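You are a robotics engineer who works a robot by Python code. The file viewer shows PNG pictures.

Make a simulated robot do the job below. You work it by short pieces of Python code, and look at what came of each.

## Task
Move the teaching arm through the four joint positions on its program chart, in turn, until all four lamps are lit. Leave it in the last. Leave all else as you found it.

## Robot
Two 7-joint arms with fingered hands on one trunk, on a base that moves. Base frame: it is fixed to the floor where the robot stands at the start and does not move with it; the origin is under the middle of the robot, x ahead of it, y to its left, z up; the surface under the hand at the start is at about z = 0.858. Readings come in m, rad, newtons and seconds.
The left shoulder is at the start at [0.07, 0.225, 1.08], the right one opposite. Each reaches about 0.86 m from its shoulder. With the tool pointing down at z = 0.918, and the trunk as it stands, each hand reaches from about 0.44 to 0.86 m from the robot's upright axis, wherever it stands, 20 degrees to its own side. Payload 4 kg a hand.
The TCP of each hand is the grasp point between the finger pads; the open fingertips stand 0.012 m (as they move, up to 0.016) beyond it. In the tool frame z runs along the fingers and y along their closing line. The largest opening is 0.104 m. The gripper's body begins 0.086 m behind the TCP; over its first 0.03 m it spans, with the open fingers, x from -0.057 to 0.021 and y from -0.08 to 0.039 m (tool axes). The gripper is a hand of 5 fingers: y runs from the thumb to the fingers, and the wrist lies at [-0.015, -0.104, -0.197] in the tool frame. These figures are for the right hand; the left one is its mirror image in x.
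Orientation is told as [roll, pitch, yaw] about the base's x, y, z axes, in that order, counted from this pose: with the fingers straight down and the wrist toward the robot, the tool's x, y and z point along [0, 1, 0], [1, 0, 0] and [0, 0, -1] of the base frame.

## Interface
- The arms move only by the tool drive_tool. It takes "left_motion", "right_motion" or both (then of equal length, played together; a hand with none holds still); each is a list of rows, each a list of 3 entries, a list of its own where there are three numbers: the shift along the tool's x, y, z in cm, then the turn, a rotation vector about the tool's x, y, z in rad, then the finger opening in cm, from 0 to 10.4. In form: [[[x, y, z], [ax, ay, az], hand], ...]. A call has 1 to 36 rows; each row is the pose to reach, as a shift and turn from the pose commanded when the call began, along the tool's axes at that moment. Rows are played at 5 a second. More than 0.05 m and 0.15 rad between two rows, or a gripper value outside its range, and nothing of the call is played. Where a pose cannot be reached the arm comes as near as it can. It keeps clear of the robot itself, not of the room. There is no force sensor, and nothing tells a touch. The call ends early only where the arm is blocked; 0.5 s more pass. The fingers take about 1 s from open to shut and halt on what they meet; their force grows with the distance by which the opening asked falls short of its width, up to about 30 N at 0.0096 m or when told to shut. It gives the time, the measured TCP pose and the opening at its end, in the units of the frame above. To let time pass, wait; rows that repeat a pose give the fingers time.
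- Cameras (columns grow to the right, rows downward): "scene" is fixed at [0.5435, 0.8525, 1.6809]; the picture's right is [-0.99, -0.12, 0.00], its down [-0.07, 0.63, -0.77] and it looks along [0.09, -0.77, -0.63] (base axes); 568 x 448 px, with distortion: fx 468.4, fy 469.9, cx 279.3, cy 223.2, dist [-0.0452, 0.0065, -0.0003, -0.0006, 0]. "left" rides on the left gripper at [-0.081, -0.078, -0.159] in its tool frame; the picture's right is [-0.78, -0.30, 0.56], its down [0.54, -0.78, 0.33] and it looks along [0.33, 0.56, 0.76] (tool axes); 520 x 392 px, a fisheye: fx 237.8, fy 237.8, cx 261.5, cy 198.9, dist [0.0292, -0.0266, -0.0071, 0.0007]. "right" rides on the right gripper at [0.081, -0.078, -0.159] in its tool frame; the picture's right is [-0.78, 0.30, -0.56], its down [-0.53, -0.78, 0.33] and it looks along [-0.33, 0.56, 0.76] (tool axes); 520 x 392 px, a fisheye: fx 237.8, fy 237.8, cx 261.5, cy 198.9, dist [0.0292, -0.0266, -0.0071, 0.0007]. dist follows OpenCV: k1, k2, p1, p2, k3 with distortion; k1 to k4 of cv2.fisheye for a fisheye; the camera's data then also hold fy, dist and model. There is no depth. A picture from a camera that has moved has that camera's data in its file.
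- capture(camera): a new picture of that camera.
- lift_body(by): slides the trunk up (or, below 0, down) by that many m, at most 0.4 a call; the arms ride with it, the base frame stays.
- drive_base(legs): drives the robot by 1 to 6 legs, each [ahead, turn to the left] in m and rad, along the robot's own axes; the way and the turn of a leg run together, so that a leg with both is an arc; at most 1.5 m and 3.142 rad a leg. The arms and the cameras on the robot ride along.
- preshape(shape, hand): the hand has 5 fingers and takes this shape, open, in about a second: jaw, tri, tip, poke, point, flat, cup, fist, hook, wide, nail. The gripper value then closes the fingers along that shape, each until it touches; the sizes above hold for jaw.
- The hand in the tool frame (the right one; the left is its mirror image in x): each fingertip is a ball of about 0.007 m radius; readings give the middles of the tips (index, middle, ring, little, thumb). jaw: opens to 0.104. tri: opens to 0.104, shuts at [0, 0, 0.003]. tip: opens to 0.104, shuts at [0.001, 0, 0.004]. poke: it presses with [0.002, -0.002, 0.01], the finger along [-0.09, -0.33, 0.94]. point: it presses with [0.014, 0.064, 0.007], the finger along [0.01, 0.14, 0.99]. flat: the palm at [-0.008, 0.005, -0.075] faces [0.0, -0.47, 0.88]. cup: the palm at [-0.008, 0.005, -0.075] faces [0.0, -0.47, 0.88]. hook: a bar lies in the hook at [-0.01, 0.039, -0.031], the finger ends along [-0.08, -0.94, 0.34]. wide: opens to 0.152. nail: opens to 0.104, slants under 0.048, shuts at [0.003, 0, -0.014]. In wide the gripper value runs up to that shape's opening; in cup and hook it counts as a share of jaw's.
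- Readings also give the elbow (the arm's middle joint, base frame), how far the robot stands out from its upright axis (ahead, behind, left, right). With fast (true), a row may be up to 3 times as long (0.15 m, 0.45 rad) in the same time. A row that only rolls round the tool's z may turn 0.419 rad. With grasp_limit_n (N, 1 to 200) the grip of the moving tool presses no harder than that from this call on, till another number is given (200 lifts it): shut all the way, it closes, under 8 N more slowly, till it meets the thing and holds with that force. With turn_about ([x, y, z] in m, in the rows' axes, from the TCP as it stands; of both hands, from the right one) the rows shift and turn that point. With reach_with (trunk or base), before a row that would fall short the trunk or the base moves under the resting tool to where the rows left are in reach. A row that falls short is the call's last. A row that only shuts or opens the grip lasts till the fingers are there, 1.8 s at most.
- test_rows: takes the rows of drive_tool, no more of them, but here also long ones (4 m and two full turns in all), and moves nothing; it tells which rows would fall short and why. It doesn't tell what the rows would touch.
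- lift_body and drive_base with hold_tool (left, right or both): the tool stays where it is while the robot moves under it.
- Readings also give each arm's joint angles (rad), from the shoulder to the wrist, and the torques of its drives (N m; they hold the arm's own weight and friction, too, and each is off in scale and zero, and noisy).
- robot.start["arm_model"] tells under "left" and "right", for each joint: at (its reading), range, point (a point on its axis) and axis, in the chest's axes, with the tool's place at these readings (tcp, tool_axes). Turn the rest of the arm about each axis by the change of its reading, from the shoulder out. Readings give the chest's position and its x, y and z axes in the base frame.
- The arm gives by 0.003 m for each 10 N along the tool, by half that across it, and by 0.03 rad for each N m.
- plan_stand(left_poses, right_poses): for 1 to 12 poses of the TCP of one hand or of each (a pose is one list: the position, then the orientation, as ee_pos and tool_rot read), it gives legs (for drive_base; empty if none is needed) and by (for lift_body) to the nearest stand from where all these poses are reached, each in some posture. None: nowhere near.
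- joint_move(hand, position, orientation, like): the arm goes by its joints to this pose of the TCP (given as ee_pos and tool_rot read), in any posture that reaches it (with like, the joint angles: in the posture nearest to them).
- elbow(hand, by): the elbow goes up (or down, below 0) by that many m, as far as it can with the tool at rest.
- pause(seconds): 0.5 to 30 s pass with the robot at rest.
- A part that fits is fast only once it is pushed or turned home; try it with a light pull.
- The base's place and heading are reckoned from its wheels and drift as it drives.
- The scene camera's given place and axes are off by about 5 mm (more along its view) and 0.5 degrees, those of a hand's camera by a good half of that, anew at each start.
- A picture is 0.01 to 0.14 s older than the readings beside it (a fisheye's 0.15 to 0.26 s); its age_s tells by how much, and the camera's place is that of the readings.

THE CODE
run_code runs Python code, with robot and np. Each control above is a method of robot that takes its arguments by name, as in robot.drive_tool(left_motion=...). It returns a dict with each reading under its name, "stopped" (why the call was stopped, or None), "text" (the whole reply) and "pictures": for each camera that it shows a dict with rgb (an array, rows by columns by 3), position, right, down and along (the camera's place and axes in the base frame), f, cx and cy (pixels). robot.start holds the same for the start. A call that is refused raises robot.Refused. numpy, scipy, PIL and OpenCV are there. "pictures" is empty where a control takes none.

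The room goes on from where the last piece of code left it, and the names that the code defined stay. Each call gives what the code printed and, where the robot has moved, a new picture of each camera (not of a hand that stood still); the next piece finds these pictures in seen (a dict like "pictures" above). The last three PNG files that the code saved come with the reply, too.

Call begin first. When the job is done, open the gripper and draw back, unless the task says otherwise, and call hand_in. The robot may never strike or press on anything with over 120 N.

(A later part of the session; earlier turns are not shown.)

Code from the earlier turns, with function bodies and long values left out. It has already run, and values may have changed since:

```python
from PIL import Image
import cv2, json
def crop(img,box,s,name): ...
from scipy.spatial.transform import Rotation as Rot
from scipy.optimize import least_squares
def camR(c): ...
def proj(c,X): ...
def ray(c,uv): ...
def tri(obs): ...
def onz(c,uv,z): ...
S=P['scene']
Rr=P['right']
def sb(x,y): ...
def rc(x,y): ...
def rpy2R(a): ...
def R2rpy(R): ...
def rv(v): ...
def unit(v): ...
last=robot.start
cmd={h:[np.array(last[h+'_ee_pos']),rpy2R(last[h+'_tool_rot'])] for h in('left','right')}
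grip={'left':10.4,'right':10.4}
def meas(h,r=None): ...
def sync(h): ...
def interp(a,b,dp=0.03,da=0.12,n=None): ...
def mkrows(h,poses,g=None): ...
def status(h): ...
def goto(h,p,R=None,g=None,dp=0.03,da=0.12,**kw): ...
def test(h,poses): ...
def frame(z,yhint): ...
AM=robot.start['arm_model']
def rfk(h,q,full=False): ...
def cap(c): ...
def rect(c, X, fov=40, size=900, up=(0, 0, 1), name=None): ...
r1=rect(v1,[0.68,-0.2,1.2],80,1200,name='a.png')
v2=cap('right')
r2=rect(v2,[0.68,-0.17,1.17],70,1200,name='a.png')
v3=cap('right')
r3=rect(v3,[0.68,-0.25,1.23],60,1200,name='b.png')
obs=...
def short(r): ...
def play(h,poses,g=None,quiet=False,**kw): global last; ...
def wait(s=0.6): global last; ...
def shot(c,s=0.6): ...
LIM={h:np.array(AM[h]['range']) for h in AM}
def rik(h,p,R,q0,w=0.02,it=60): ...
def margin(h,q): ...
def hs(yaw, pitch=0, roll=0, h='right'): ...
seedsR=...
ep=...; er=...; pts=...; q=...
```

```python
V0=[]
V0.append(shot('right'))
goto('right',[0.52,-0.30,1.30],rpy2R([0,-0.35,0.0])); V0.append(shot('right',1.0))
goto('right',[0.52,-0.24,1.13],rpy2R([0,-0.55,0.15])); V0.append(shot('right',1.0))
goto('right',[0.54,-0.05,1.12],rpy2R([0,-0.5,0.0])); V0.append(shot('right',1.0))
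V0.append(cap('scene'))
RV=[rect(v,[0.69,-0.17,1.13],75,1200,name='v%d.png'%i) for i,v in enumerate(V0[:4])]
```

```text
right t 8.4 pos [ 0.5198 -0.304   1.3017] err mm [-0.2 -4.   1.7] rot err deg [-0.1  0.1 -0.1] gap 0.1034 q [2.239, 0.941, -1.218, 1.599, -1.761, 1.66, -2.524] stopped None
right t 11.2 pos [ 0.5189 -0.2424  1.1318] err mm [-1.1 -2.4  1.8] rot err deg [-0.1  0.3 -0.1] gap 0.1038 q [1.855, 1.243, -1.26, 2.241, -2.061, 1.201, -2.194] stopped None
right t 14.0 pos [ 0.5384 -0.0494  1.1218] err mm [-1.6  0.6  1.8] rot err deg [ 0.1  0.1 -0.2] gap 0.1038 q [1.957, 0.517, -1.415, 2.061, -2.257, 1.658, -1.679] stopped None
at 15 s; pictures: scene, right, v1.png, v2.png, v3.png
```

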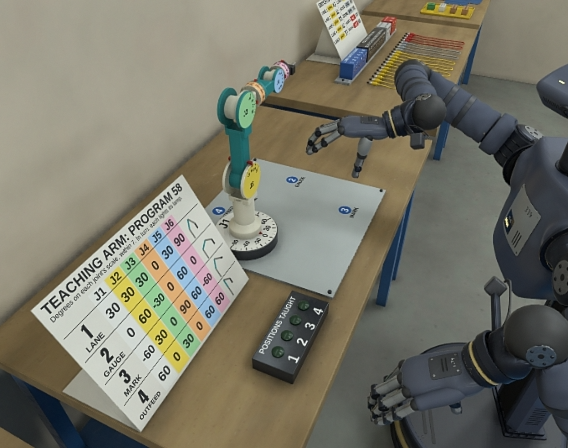

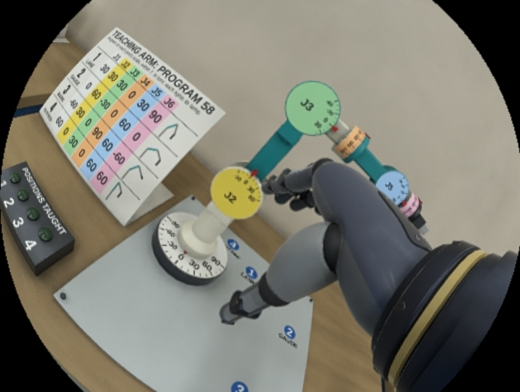

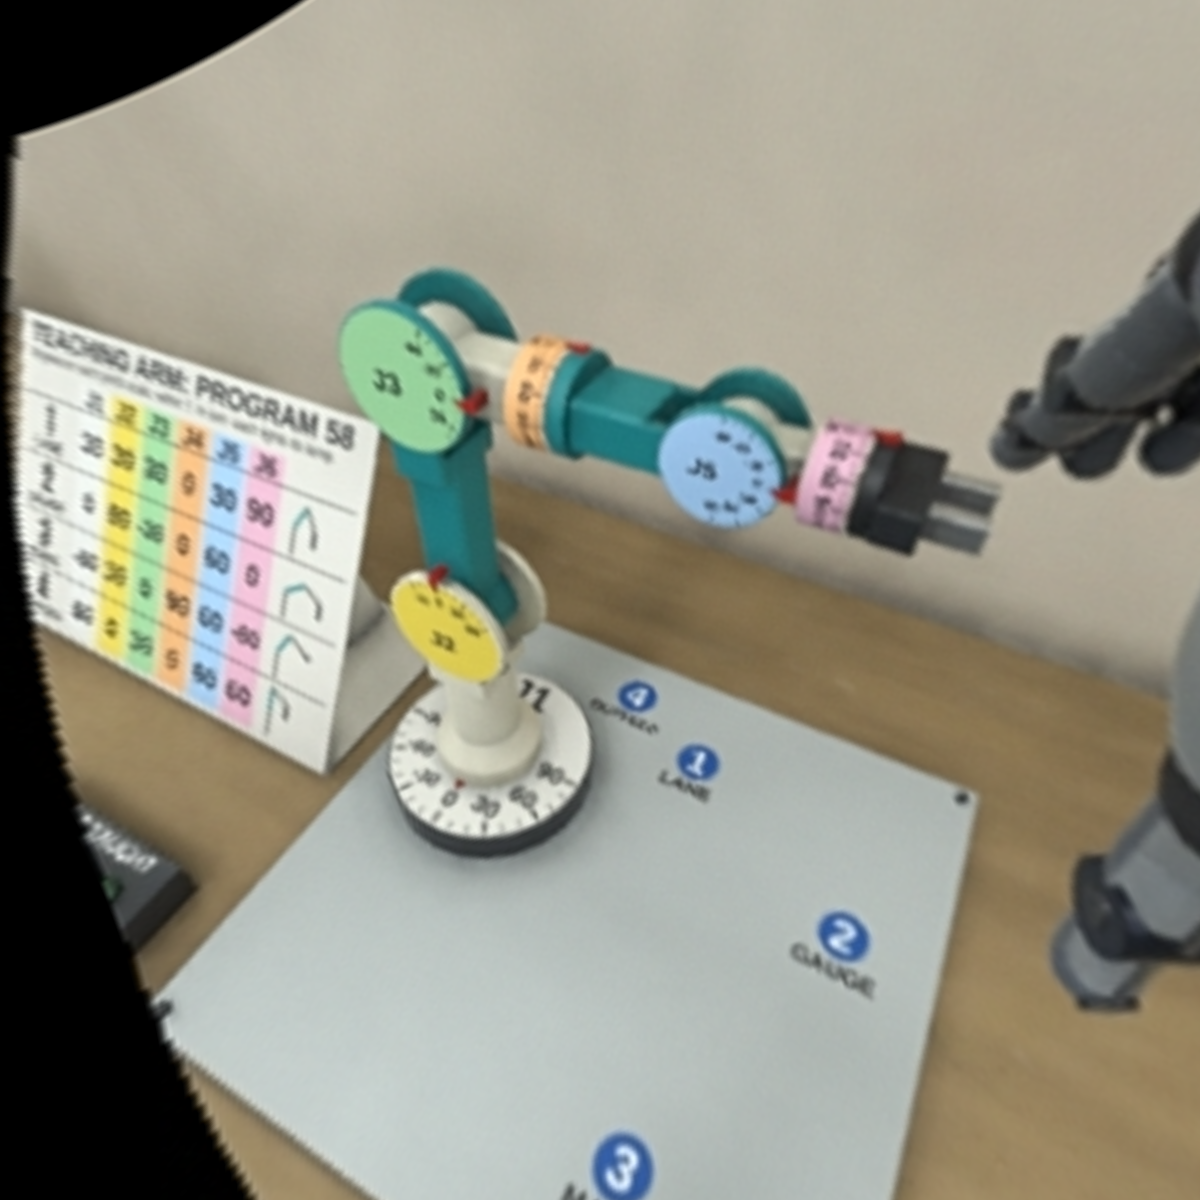

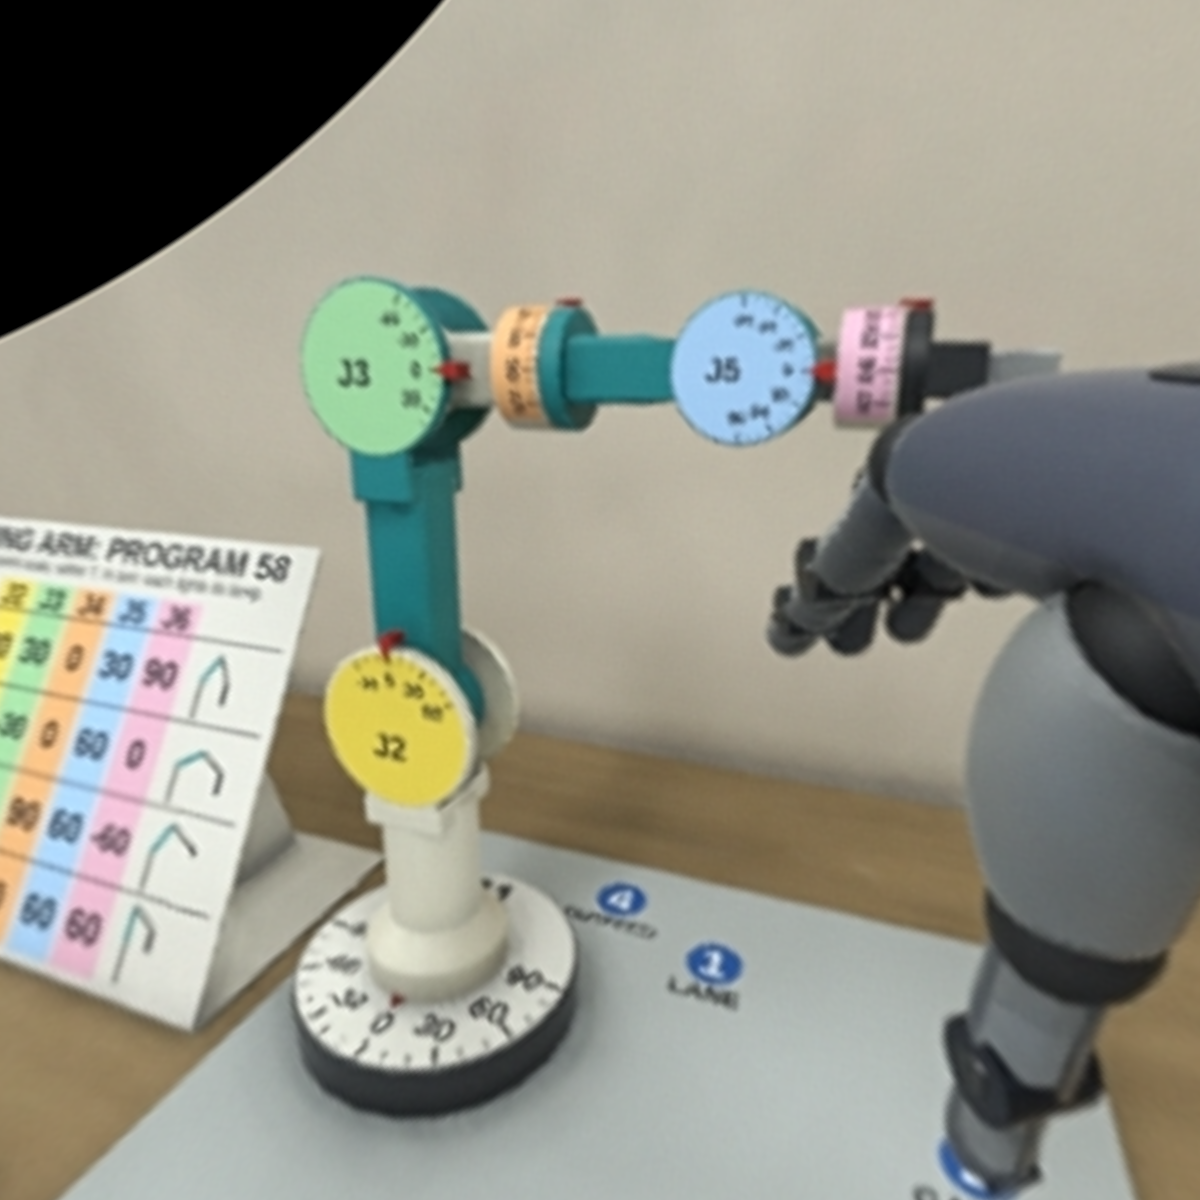

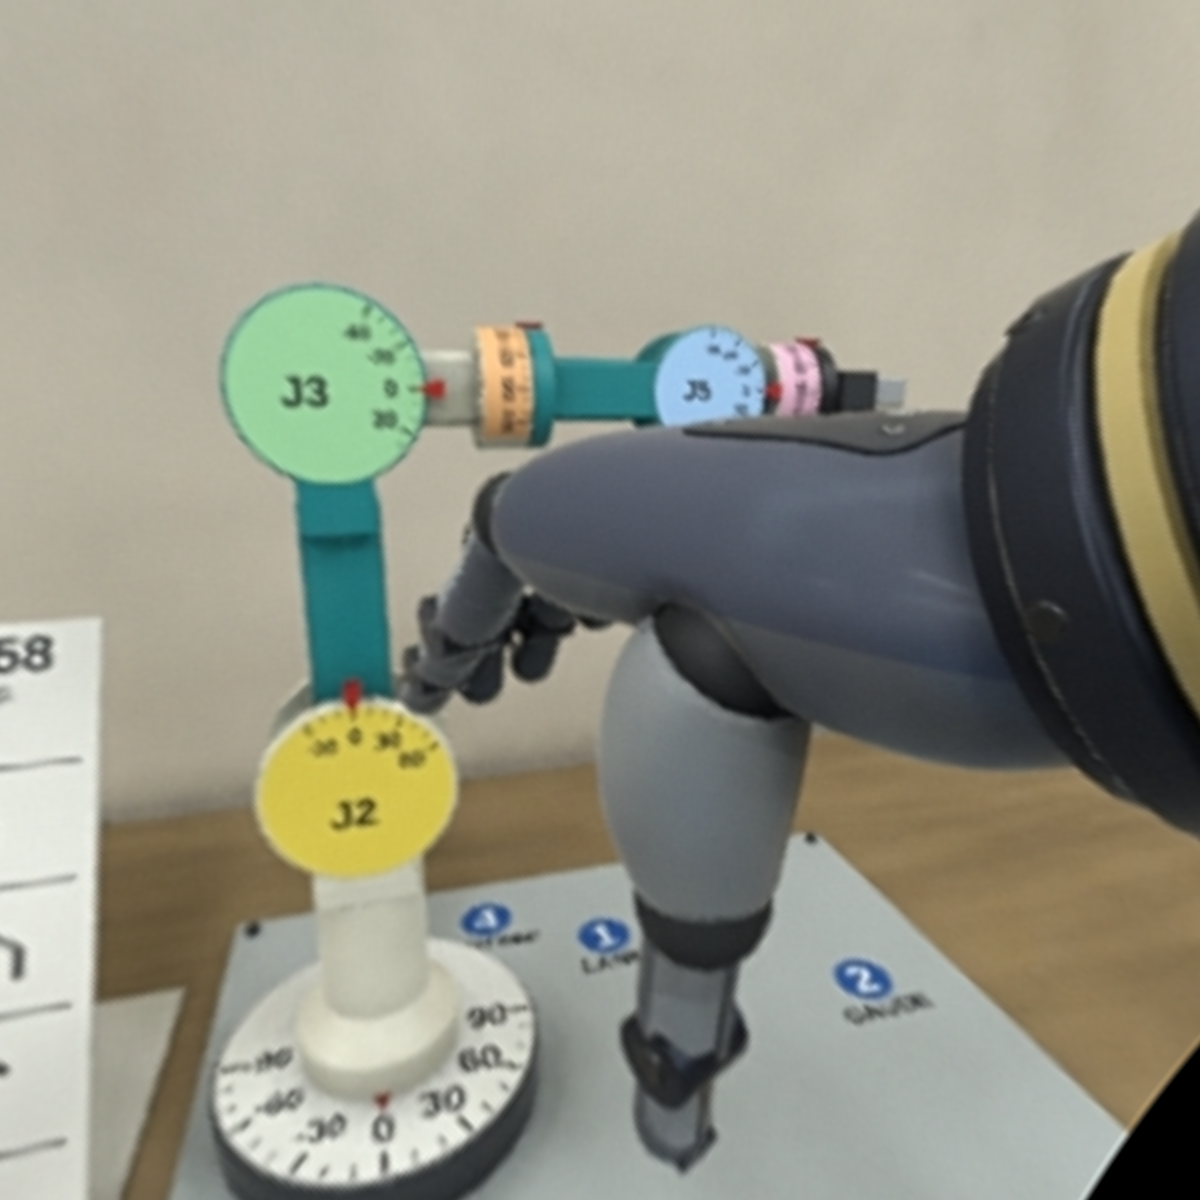

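```python
def raw(vc,c,uv):  # rectified pixel -> raw pixel
    return proj(c,c['position']+ray(vc,uv))[0]
def blob(c,X,rad,kind):
    # centroid of a coloured disc seen in a rectified close view
    d=np.linalg.norm(np.array(X)-c['position']); fov=2*np.degrees(np.arctan(rad*1.8/d))
    vc=rect(c,X,fov,240); im=vc['rgb'].astype(np.float32)
    hsv=cv2.cvtColor(vc['rgb'],cv2.COLOR_RGB2HSV).astype(int); H,Sa,Va=hsv[...,0],hsv[...,1],hsv[...,2]
    m={'y':(H>20)&(H<34)&(Sa>115)&(Va>130),'g':(H>50)&(H<74)&(Sa>45)&(Va>140),'b':(H>98)&(H<115)&(Sa>40)&(Va>160),'m':(H>100)&(H<118)&(Sa>95)}[kind]
    n,lab,st,ce=cv2.connectedComponentsWithStats(cv2.morphologyEx(m.astype(np.uint8),cv2.MORPH_CLOSE,np.ones((5,5),np.uint8)))
    if n<2: return None
    i=1+np.argmax(st[1:,4]); cs,_=cv2.findContours((lab==i).astype(np.uint8),cv2.RETR_EXTERNAL,cv2.CHAIN_APPROX_NONE)
    hull=cv2.convexHull(cs[0]); mm=np.zeros(m.shape,np.uint8); cv2.fillPoly(mm,[hull],1)
    cs,_=cv2.findContours(mm,cv2.RETR_EXTERNAL,cv2.CHAIN_APPROX_NONE); pts=cs[0][:,0].astype(float)
    out=vc['rgb'].copy(); cv2.polylines(out,[hull],True,(255,0,0),1)
    pts=pts[np.linspace(0,len(pts)-1,24).astype(int)]
    return np.array([raw(vc,c,p) for p in pts]),out
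guess={'J2':([0.7227,-0.0614,1.053],0.04,'y'),'J3':([0.7235,-0.0612,1.2326],0.04,'g'),'J5':([0.6737,-0.2247,1.2314],0.028,'b'),
'm1':([0.782,-0.239,0.861],0.018,'m'),'m2':([0.647,-0.357,0.861],0.018,'m'),'m3':([0.4815,-0.222,0.861],0.018,'m'),'m4':([0.842,-0.178,0.861],0.018,'m')}
CV=V0+[Rr]
tiles=[];B={}
for i,c in enumerate(CV):
    row=[]
    for k,(X,r,kind) in guess.items():
        b=blob(c,X,r,kind)
        if b is None: row.append(np.zeros((240,240,3),np.uint8))
        else: B[i,k]=b[0]; row.append(b[1])
    tiles.append(np.hstack(row))
Image.fromarray(np.vstack(tiles)).save('a.png')
```

```text
at 15 s; pictures: a.png
```

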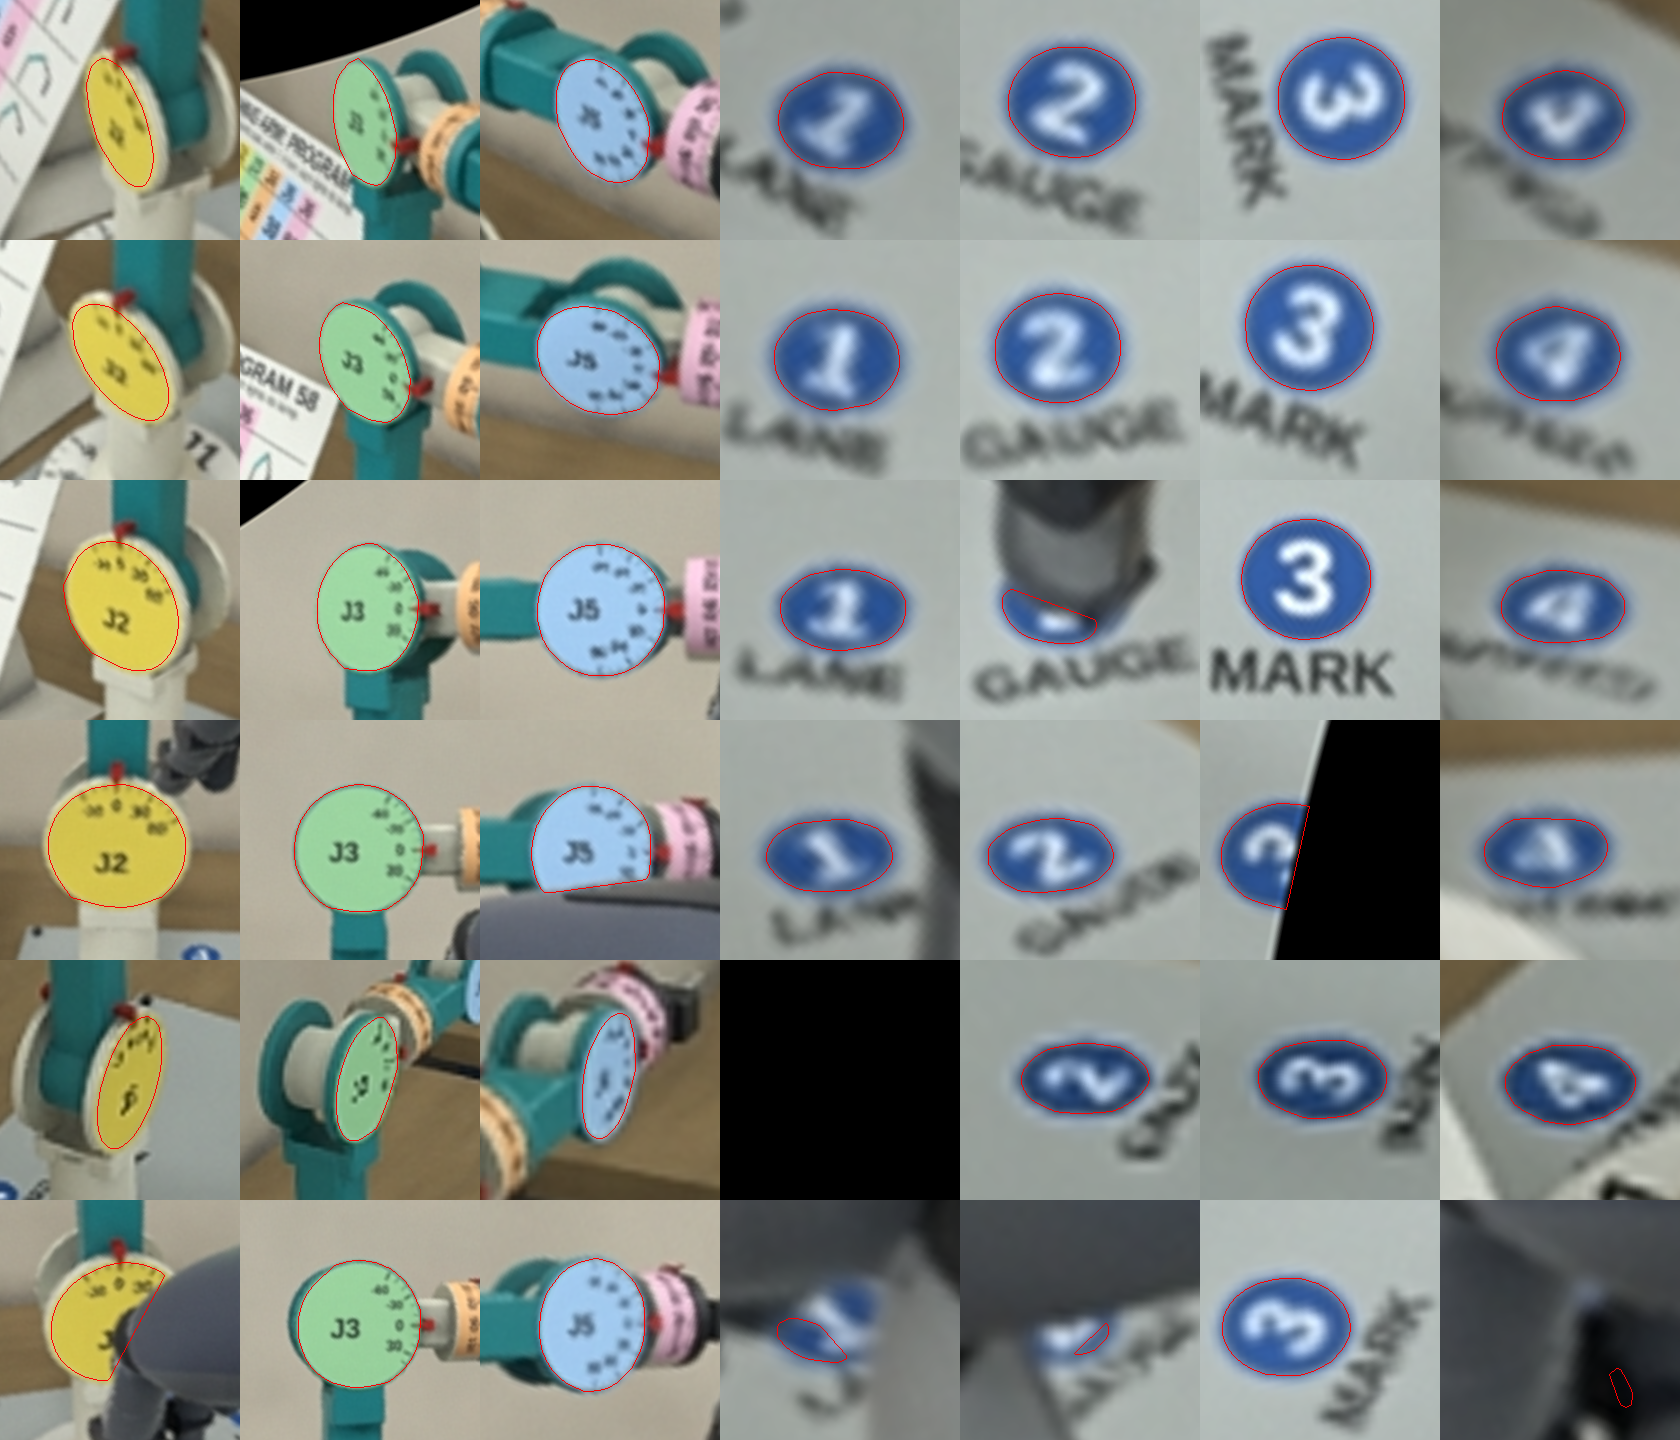

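```python
for k in [(2,'m2'),(3,'J5'),(3,'m3'),(5,'J2'),(5,'m1'),(5,'m2'),(5,'m4')]: B.pop(k,None)
def adj(c,d):
    R=camR(c); c2=dict(c); c2['position']=np.array(c['position'])+R.T@d[:3]
    R2=rv(d[3:])@R; c2['right'],c2['down'],c2['along']=R2; return c2
def circ(C,n,r,N=72):
    n=unit(n); a=unit(np.cross(n,[0.3,0.2,0.9])); b=np.cross(n,a); t=np.linspace(0,2*np.pi,N+1)
    return np.array(C)+r*(np.outer(np.cos(t),a)+np.outer(np.sin(t),b))
def pdist(poly,pts):
    A=poly[:-1][None]; D=(poly[1:]-poly[:-1])[None]; Q=pts[:,None]-A
    t=np.clip((Q*D).sum(2)/(D*D).sum(2),0,1); E=Q-t[...,None]*D; d=np.linalg.norm(E,axis=2); i=d.argmin(1)
    k=np.arange(len(pts)); e=E[k,i]; s=np.sign((e*(pts-poly[:-1].mean(0))).sum(1)); return d[k,i]*s
names=list(guess)
def unpack(x):
    F={k:x[4*i:4*i+4] for i,k in enumerate(names)}; o=4*len(names)
    return F,x[o],x[o+1:o+7],x[o+7:o+13],x[o+13:].reshape(-1,6)
def resid(x):
    F,yaw,dR,dS,dv=unpack(x); n=[np.cos(yaw),np.sin(yaw),0]; r=[]
    cams=[adj(adj(c,dS if c['model']=='radial' else dR),dv[i]) for i,c in enumerate(CV)]
    for (i,k),pts in B.items():
        r.append(pdist(proj(cams[i],circ(F[k][:3],n if k[0]=='J' else [0,0,1],F[k][3])),pts)/0.8)
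    r+= [dR/np.r_[[0.003]*3,[0.005]*3],dS/np.r_[[0.006]*3,[0.009]*3],(dv/np.r_[[0.0005]*3,[0.002]*3]).ravel()]
    z=np.array([F[k][2] for k in names[3:]]); r.append((z-z.mean())/0.0003)
    return np.concatenate(r)
x0=np.r_[np.concatenate([np.r_[guess[k][0],guess[k][1]] for k in names]),np.radians(-17),np.zeros(12+6*len(CV))]
sol=least_squares(resid,x0,x_scale=0.003,loss='soft_l1')
F,yaw,dR,dS,dv=unpack(sol.x)
print(np.sqrt(np.mean(sol.fun**2))); 
for k in F: print(k,F[k])
print(np.degrees(yaw),dR,dS); print(dv)
# base axis from markers 1,2,4 (J1=30,0,60)
from numpy.linalg import norm
for a,b in [('J2','J3'),('J3','J5')]: d=F[b][:3]-F[a][:3]; print(a,b,d,norm(d),np.degrees(np.arctan2(d[1],d[0])))
```

```text
0.34538600912374007
J2 [ 0.7249 -0.0599  1.048   0.0412]
J3 [ 0.7268 -0.0609  1.2279  0.0382]
J5 [ 0.6789 -0.223   1.2275  0.0275]
m1 [ 0.7874 -0.2389  0.8568  0.0169]
m2 [ 0.6577 -0.3553  0.8568  0.017 ]
m3 [ 0.4935 -0.2204  0.8569  0.0174]
m4 [ 0.8492 -0.1773  0.8567  0.0168]
-17.873151471237986 [-0.0004 -0.001   0.0027 -0.0016 -0.0007  0.0031] [-0.0017  0.001   0.0088  0.0015  0.0068 -0.0019]
[[ 0.      0.0001  0.0003  0.     -0.0009  0.0005]
 [ 0.0001  0.     -0.0002  0.0001  0.0007  0.0009]
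 [-0.0002 -0.0002 -0.0002 -0.0016  0.0005  0.0002]
 [ 0.0004  0.      0.0003  0.0007 -0.0023 -0.0002]
 [-0.      0.      0.      0.0001  0.0003 -0.0001]
 [-0.0003 -0.     -0.0001  0.0002  0.0013 -0.0009]]
J2 J3 [ 0.0019 -0.001   0.1798] 0.17982750124846292 -28.93046010800561
J3 J5 [-0.0479 -0.162  -0.0003] 0.1689858588275237 -106.4808268856019
at 15 s; pictures: none, as the robot has not moved
```

```python
def fixcam(c,h=None):
    if c['model']=='radial': return adj(c,dS)
    return adj(c,dR) if h!='left' else c
def f2(x):
    bx,by,y0=x; r=[]
    for k,rr,a in [('m1',0.175,30),('m2',0.3031,0),('m4',0.1472,60)]:
        t=y0+np.radians(a); r+=[bx+rr*np.cos(t)-F[k][0],by+rr*np.sin(t)-F[k][1]]
    return r
s2=least_squares(f2,[0.75,-0.07,-1.87]); print(s2.x,np.degrees(s2.x[2]),s2.fun)
bx,by,y0=s2.x
Rb=rv([0,0,y0])
for k in F: print(k,Rb.T@(F[k][:3]-[bx,by,0]))
CVf=[adj(adj(c,dS if c['model']=='radial' else dR),dv[i]) for i,c in enumerate(CV)]
RW=[rect(CVf[i],[0.69,-0.26,1.228],30,900,name='w%d.png'%i) for i in range(3)]
```

```text
[ 0.7512 -0.0675 -1.8859] -108.05500555206208 [ 0.0001  0.0001 -0.0004 -0.0004  0.0004  0.0003]
J2 [ 0.0009 -0.0274  1.048 ]
J3 [ 0.0013 -0.0253  1.2279]
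J5 [ 0.1702 -0.0206  1.2275]
m1 [0.1517 0.0875 0.8568]
m2 [0.3026 0.0003 0.8568]
m3 [ 0.2252 -0.1977  0.8569]
m4 [0.074  0.1272 0.8567]
at 15 s; pictures: w0.png, w1.png, w2.png
```

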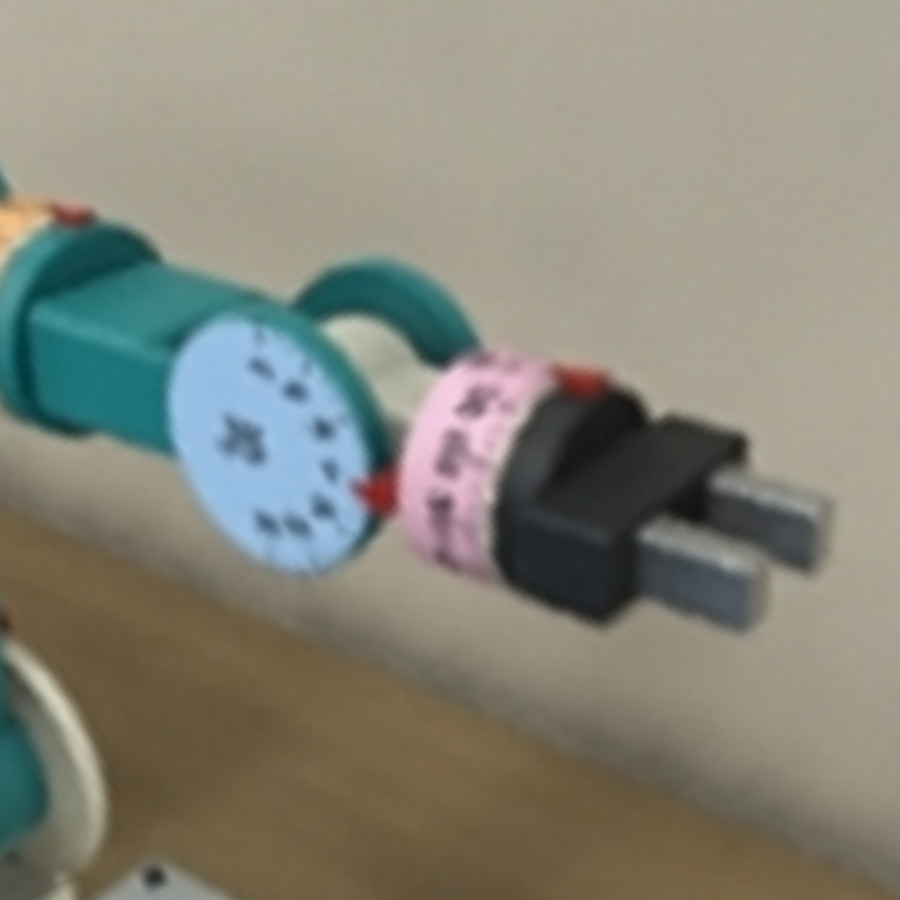

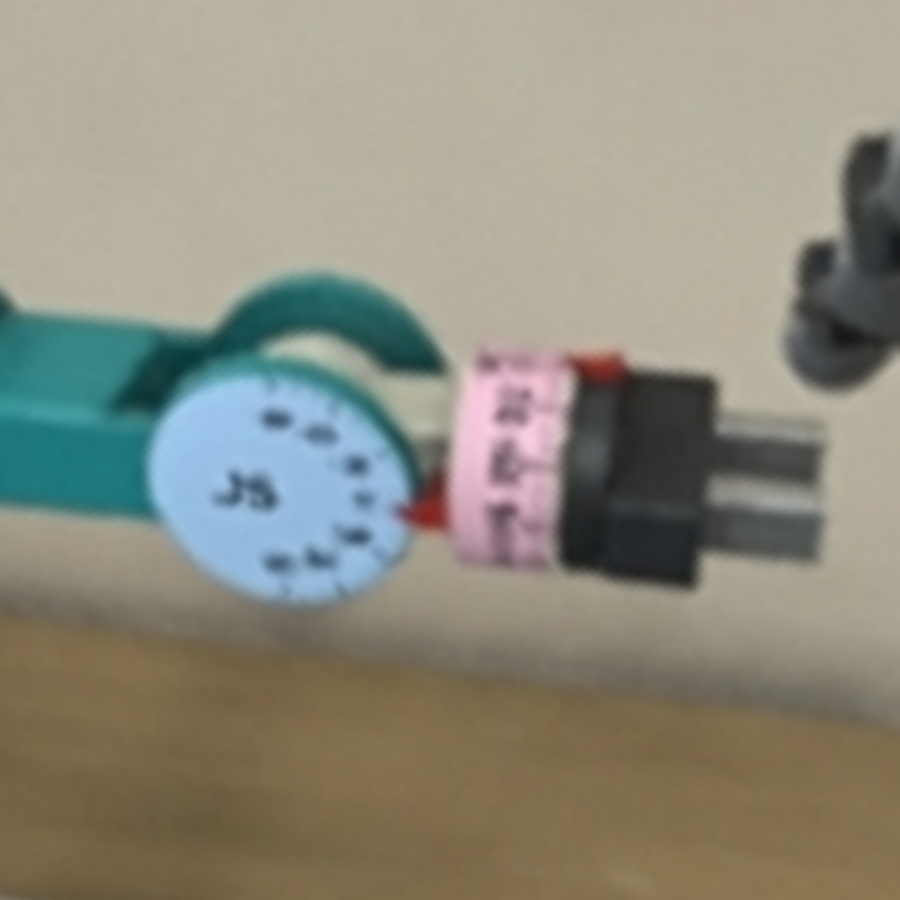

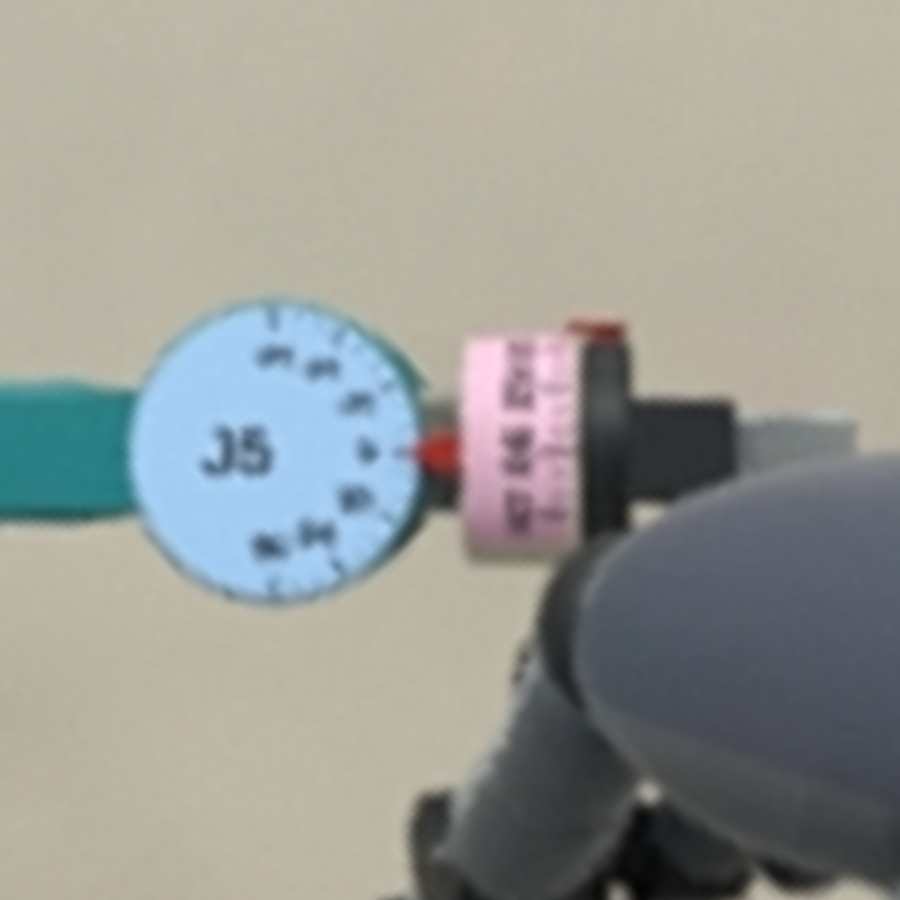

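```python
W0=np.array([bx,by,0])+Rb@[0.1705,0,1.2278]
for k,o in {'blk top near end':[(RW[0],(612,545)),(RW[1],(697,519)),(RW[2],(735,403))],
 'blk bot near end':[(RW[0],(603,627)),(RW[1],(694,590))],
 'blk top far end':[(RW[0],(748,438)),(RW[1],(716,377))],
 'blk top near root':[(RW[0],(530,512)),(RW[1],(608,510)),(RW[2],(633,401))],
 'fing near bot end':[(RW[0],(744,634)),(RW[1],(820,565))],
 'fing far top end':[(RW[0],(832,502)),(RW[1],(826,420))],
 'p6':[(RW[0],(585,380)),(RW[1],(598,366)),(RW[2],(600,330))],
 'bar top near root':[(RW[0],(27,313))]*1+[(RV[1],(568,402))],
 }.items():
    X,e=tri(o); print(k,Rb.T@(X-W0),e)
TA=dict(b=np.array([bx,by]),y0=y0,z2=1.048,L2=0.180,L3=0.170)
def tfk(qd,T=None):
    T=T or TA; q=np.radians(qd); out=[]
    R=rv([0,0,T['y0']+q[0]]); p=np.r_[T['b'],T['z2']]; out.append((p,R))
    R=R@rv([0,q[1],0]); out.append((p,R))
    p=p+R@[0,0,T['L2']]; R=R@rv([0,q[2],0]); out.append((p,R))
    p=p+R@[T['L3'],0,0]; R=R@rv([q[3],0,0]); out.append((p,R))
    R=R@rv([0,q[4],0]); out.append((p,R))
    R=R@rv([q[5],0,0]); out.append((p,R))
    return out
# parts: (link, kind, ...)
PARTS=[(0,'cyl',1,-0.0274,-0.021,0.042,[0,0,0]),(0,'cyl',1,0.021,0.0274,0.042,[0,0,0]),
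(0,'cyl',2,-0.152,-0.04,0.025,[0,0,0]),(0,'cyl',2,-0.19,-0.158,0.075,[0,0,0]),
(1,'box',[-0.016,-0.018,0],[0.016,0.018,0.14]),
(1,'cyl',1,-0.0253,-0.019,0.039,[0,0,0.18]),(1,'cyl',1,0.019,0.0253,0.039,[0,0,0.18]),
(2,'box',[0,-0.015,-0.015],[0.06,0.015,0.015]),(2,'cyl',0,0.06,0.082,0.025,[0,0,0]),
(3,'cyl',0,-0.087,-0.077,0.025,[0,0,0]),(3,'box',[-0.077,-0.018,-0.013],[-0.025,0.018,0.013]),
(3,'cyl',1,-0.0206,-0.015,0.028,[0,0,0]),(3,'cyl',1,0.015,0.0206,0.028,[0,0,0]),
(4,'cyl',0,0.036,0.057,0.022,[0,0,0]),
(5,'cyl',0,0.057,0.067,0.022,[0,0,0]),(5,'box',[0.067,-0.026,-0.009],[0.086,0.026,0.009]),
(5,'box',[0.086,-0.018,-0.006],[0.110,-0.011,0.006]),(5,'box',[0.086,0.011,-0.006],[0.110,0.018,0.006]),
(5,'box',[0.056,-0.003,0.022],[0.067,0.003,0.025]),(3,'box',[-0.088,-0.003,0.025],[-0.077,0.003,0.028])]
def wires(qd,links=range(6)):
    fr=tfk(qd); out=[]
    for pt in PARTS:
        if pt[0] not in links: continue
        p,R=fr[pt[0]]
        if pt[1]=='cyl':
            ax=np.eye(3)[pt[2]]
            for s in pt[3:5]: out.append(circ(np.array(pt[6])+ax*s,ax,pt[5],36)@R.T+p)
        else:
            lo,hi=np.array(pt[2]),np.array(pt[3])
            for a in range(3):
                for i in(0,1):
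                    for j in(0,1):
                        A=lo.copy(); b,c=(a+1)%3,(a+2)%3; A[b]=(lo,hi)[i][b]; A[c]=(lo,hi)[j][c]; Bq=A.copy(); Bq[a]=hi[a]
                        out.append(np.linspace(A,Bq,4)@R.T+p)
    return out
def overlay(vc,qd,name=None,links=range(6),col=(255,0,255)):
    im=vc['rgb'].copy()
    for w in wires(qd,links):
        if ((w-vc['position'])@vc['along']).min()<0.02: continue
        cv2.polylines(im,[np.round(proj(vc,w)*8).astype(np.int32)],False,col,1,cv2.LINE_AA,3)
    if name: Image.fromarray(im).save(name)
    return im
for i,n in enumerate('abc'): overlay(rect(CVf[i],[0.71,-0.18,1.2],55,1200),[0]*6,n+'.png')
```

```text
blk top near end [ 0.0856 -0.0244  0.0082] [array([-4.2, -1.1]), array([ 5.2, -1.9]), array([-1.5,  2.8])]
blk bot near end [ 0.0855 -0.0246 -0.0092] [array([-0.3,  0.8]), array([ 0.1, -0.7])]
blk top far end [0.0851 0.0288 0.0081] [array([ 0.2, -0.5]), array([-0.1,  0.5])]
blk top near root [ 0.0679 -0.0243  0.0085] [array([-4.9,  1. ]), array([ 1.8, -4.8]), array([2.4, 3.3])]
fing near bot end [ 0.1094 -0.0165 -0.0056] [array([-0.3,  0.7]), array([ 0.1, -0.7])]
fing far top end [0.1089 0.0177 0.0064] [array([ 0.9, -2. ]), array([-0.4,  1.9])]
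p6 [0.0618 0.0031 0.0237] [array([-3. , -0.7]), array([ 0.9, -2.2]), array([1.9, 2.4])]
bar top near root [-0.0754 -0.0178  0.0113] [array([ 0.3, -0.7]), array([-0.1,  0.4])]
at 15 s; pictures: a.png, b.png, c.png
```

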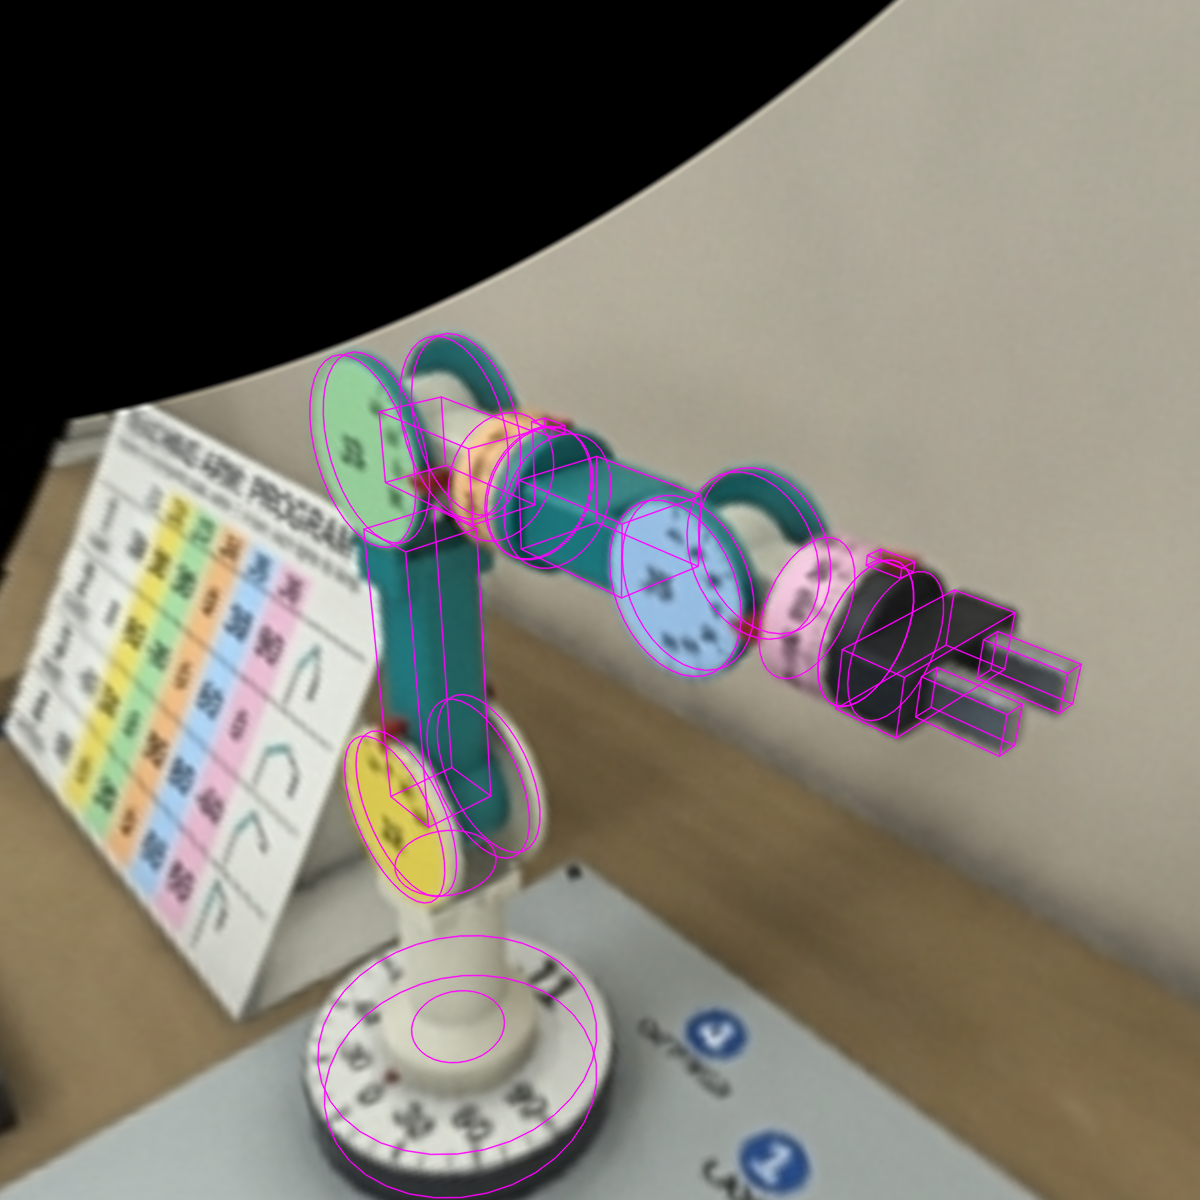

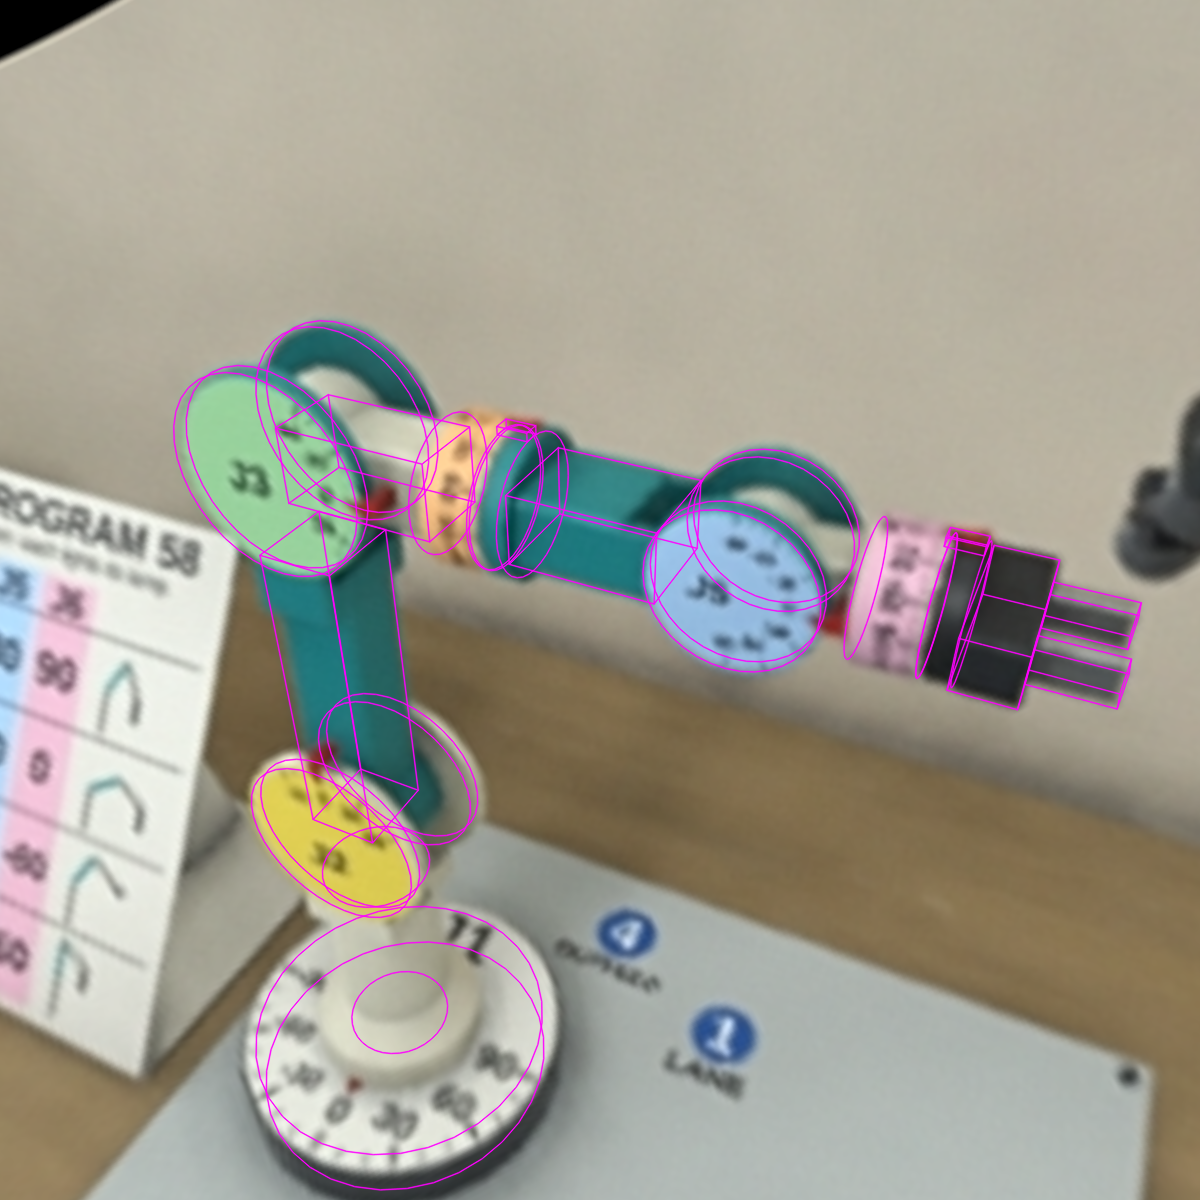

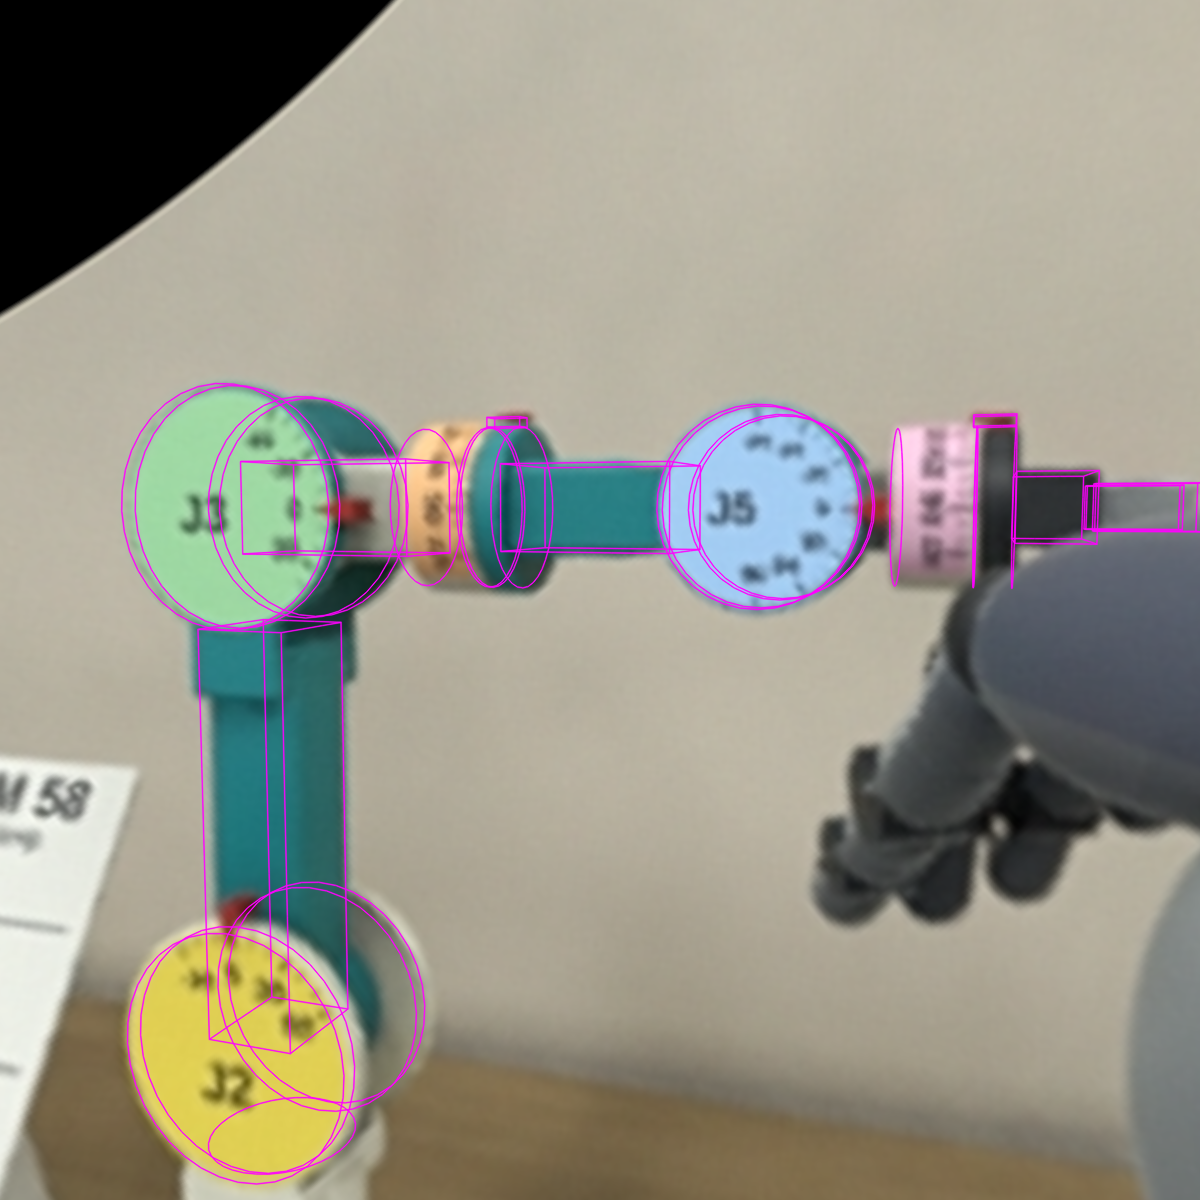

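```python
TA['b']=np.array([bx,by])+(Rb@[0.0006,0.0012,0])[:2]
PARTS=[(0,'cyl',1,-0.0286,-0.021,0.044,[0,0,0]),(0,'cyl',1,0.021,0.0286,0.044,[0,0,0]),
(0,'cyl',2,-0.152,-0.04,0.025,[0,0,0]),(0,'cyl',2,-0.19,-0.163,0.082,[0,0,0]),(0,'cyl',2,-0.163,-0.14,0.038,[0,0,0]),
(1,'box',[-0.014,-0.019,0],[0.014,0.019,0.14]),(1,'box',[-0.016,-0.026,0.12],[0.016,0.026,0.14]),
(1,'cyl',1,-0.0265,-0.019,0.039,[0,0,0.18]),(1,'cyl',1,0.019,0.0265,0.039,[0,0,0.18]),
(2,'box',[0,-0.015,-0.015],[0.06,0.015,0.015]),(2,'cyl',0,0.06,0.083,0.027,[0,0,0]),
(3,'cyl',0,-0.087,-0.077,0.027,[0,0,0]),(3,'box',[-0.077,-0.0195,-0.013],[-0.025,0.0195,0.013]),
(3,'cyl',1,-0.0218,-0.015,0.0285,[0,0,0]),(3,'cyl',1,0.015,0.0218,0.0285,[0,0,0]),
(4,'cyl',0,0.035,0.057,0.022,[0,0,0]),
(5,'cyl',0,0.057,0.067,0.022,[0,0,0]),(5,'box',[0.067,-0.026,-0.009],[0.085,0.026,0.009]),
(5,'box',[0.085,-0.018,-0.006],[0.109,-0.011,0.006]),(5,'box',[0.085,0.011,-0.006],[0.109,0.018,0.006]),
(5,'box',[0.056,-0.003,0.022],[0.067,0.003,0.025]),(3,'box',[-0.088,-0.003,0.027],[-0.077,0.003,0.030])]
goto('right',[0.47,-0.15,1.10],rpy2R([0,-0.5,0]))
goto('right',[0.44,-0.45,1.05],rpy2R([0,-0.8,-0.2]))
q=np.array(last['right_joint angles'])
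pT,RT=np.array([0.46,-0.42,1.10]),rpy2R([0,-1.2,-0.2])
q2,ep,er,pts=rik('right',pT,RT,[0.6,0.8,-0.5,2.0,0.6,-0.8,1.2]); print(q2,ep,er,pts[3])
for t in np.linspace(0,1,9): print(rfk('right',q+(q2-q)*t)[0])
```

```text
right t 16.4 pos [ 0.4676 -0.1515  1.0999] err mm [-2.4 -1.5 -0.1] rot err deg [ 0.2 -0.1 -0. ] gap 0.1038 q [1.95, 0.897, -1.335, 2.423, -2.162, 1.66, -1.698] stopped None
STOPPED/SHORT None [('right hand out of reach, approached as far as the arm can', 'row 3 (row 3: joint 4 at its end (1 is at the shoulder); short by 0.026 m and 0.035 rad)')]
right t 17.4 pos [ 0.4646 -0.2075  1.0921] err mm [ 24.6 242.5  42.1] rot err deg [ 1.6 14.1  9. ] gap 0.1038 q [1.908, 1.119, -1.326, 2.51, -2.227, 1.576, -1.773] stopped None
Traceback (most recent call last):
  File "code13", line 15, in <module>
    goto('right',[0.44,-0.45,1.05],rpy2R([0,-0.8,-0.2]))
    ~~~~^^^^^^^^^^^^^^^^^^^^^^^^^^^^^^^^^^^^^^^^^^^^^^^^
  File "code3", line 39, in goto
    return play(h,interp(cmd[h],(np.array(p,float),R),dp,da),g,**kw)
  File "code7", line 13, in play
    raise RuntimeError('move ended early')
RuntimeError: move ended early
at 17 s; pictures: scene, right
```

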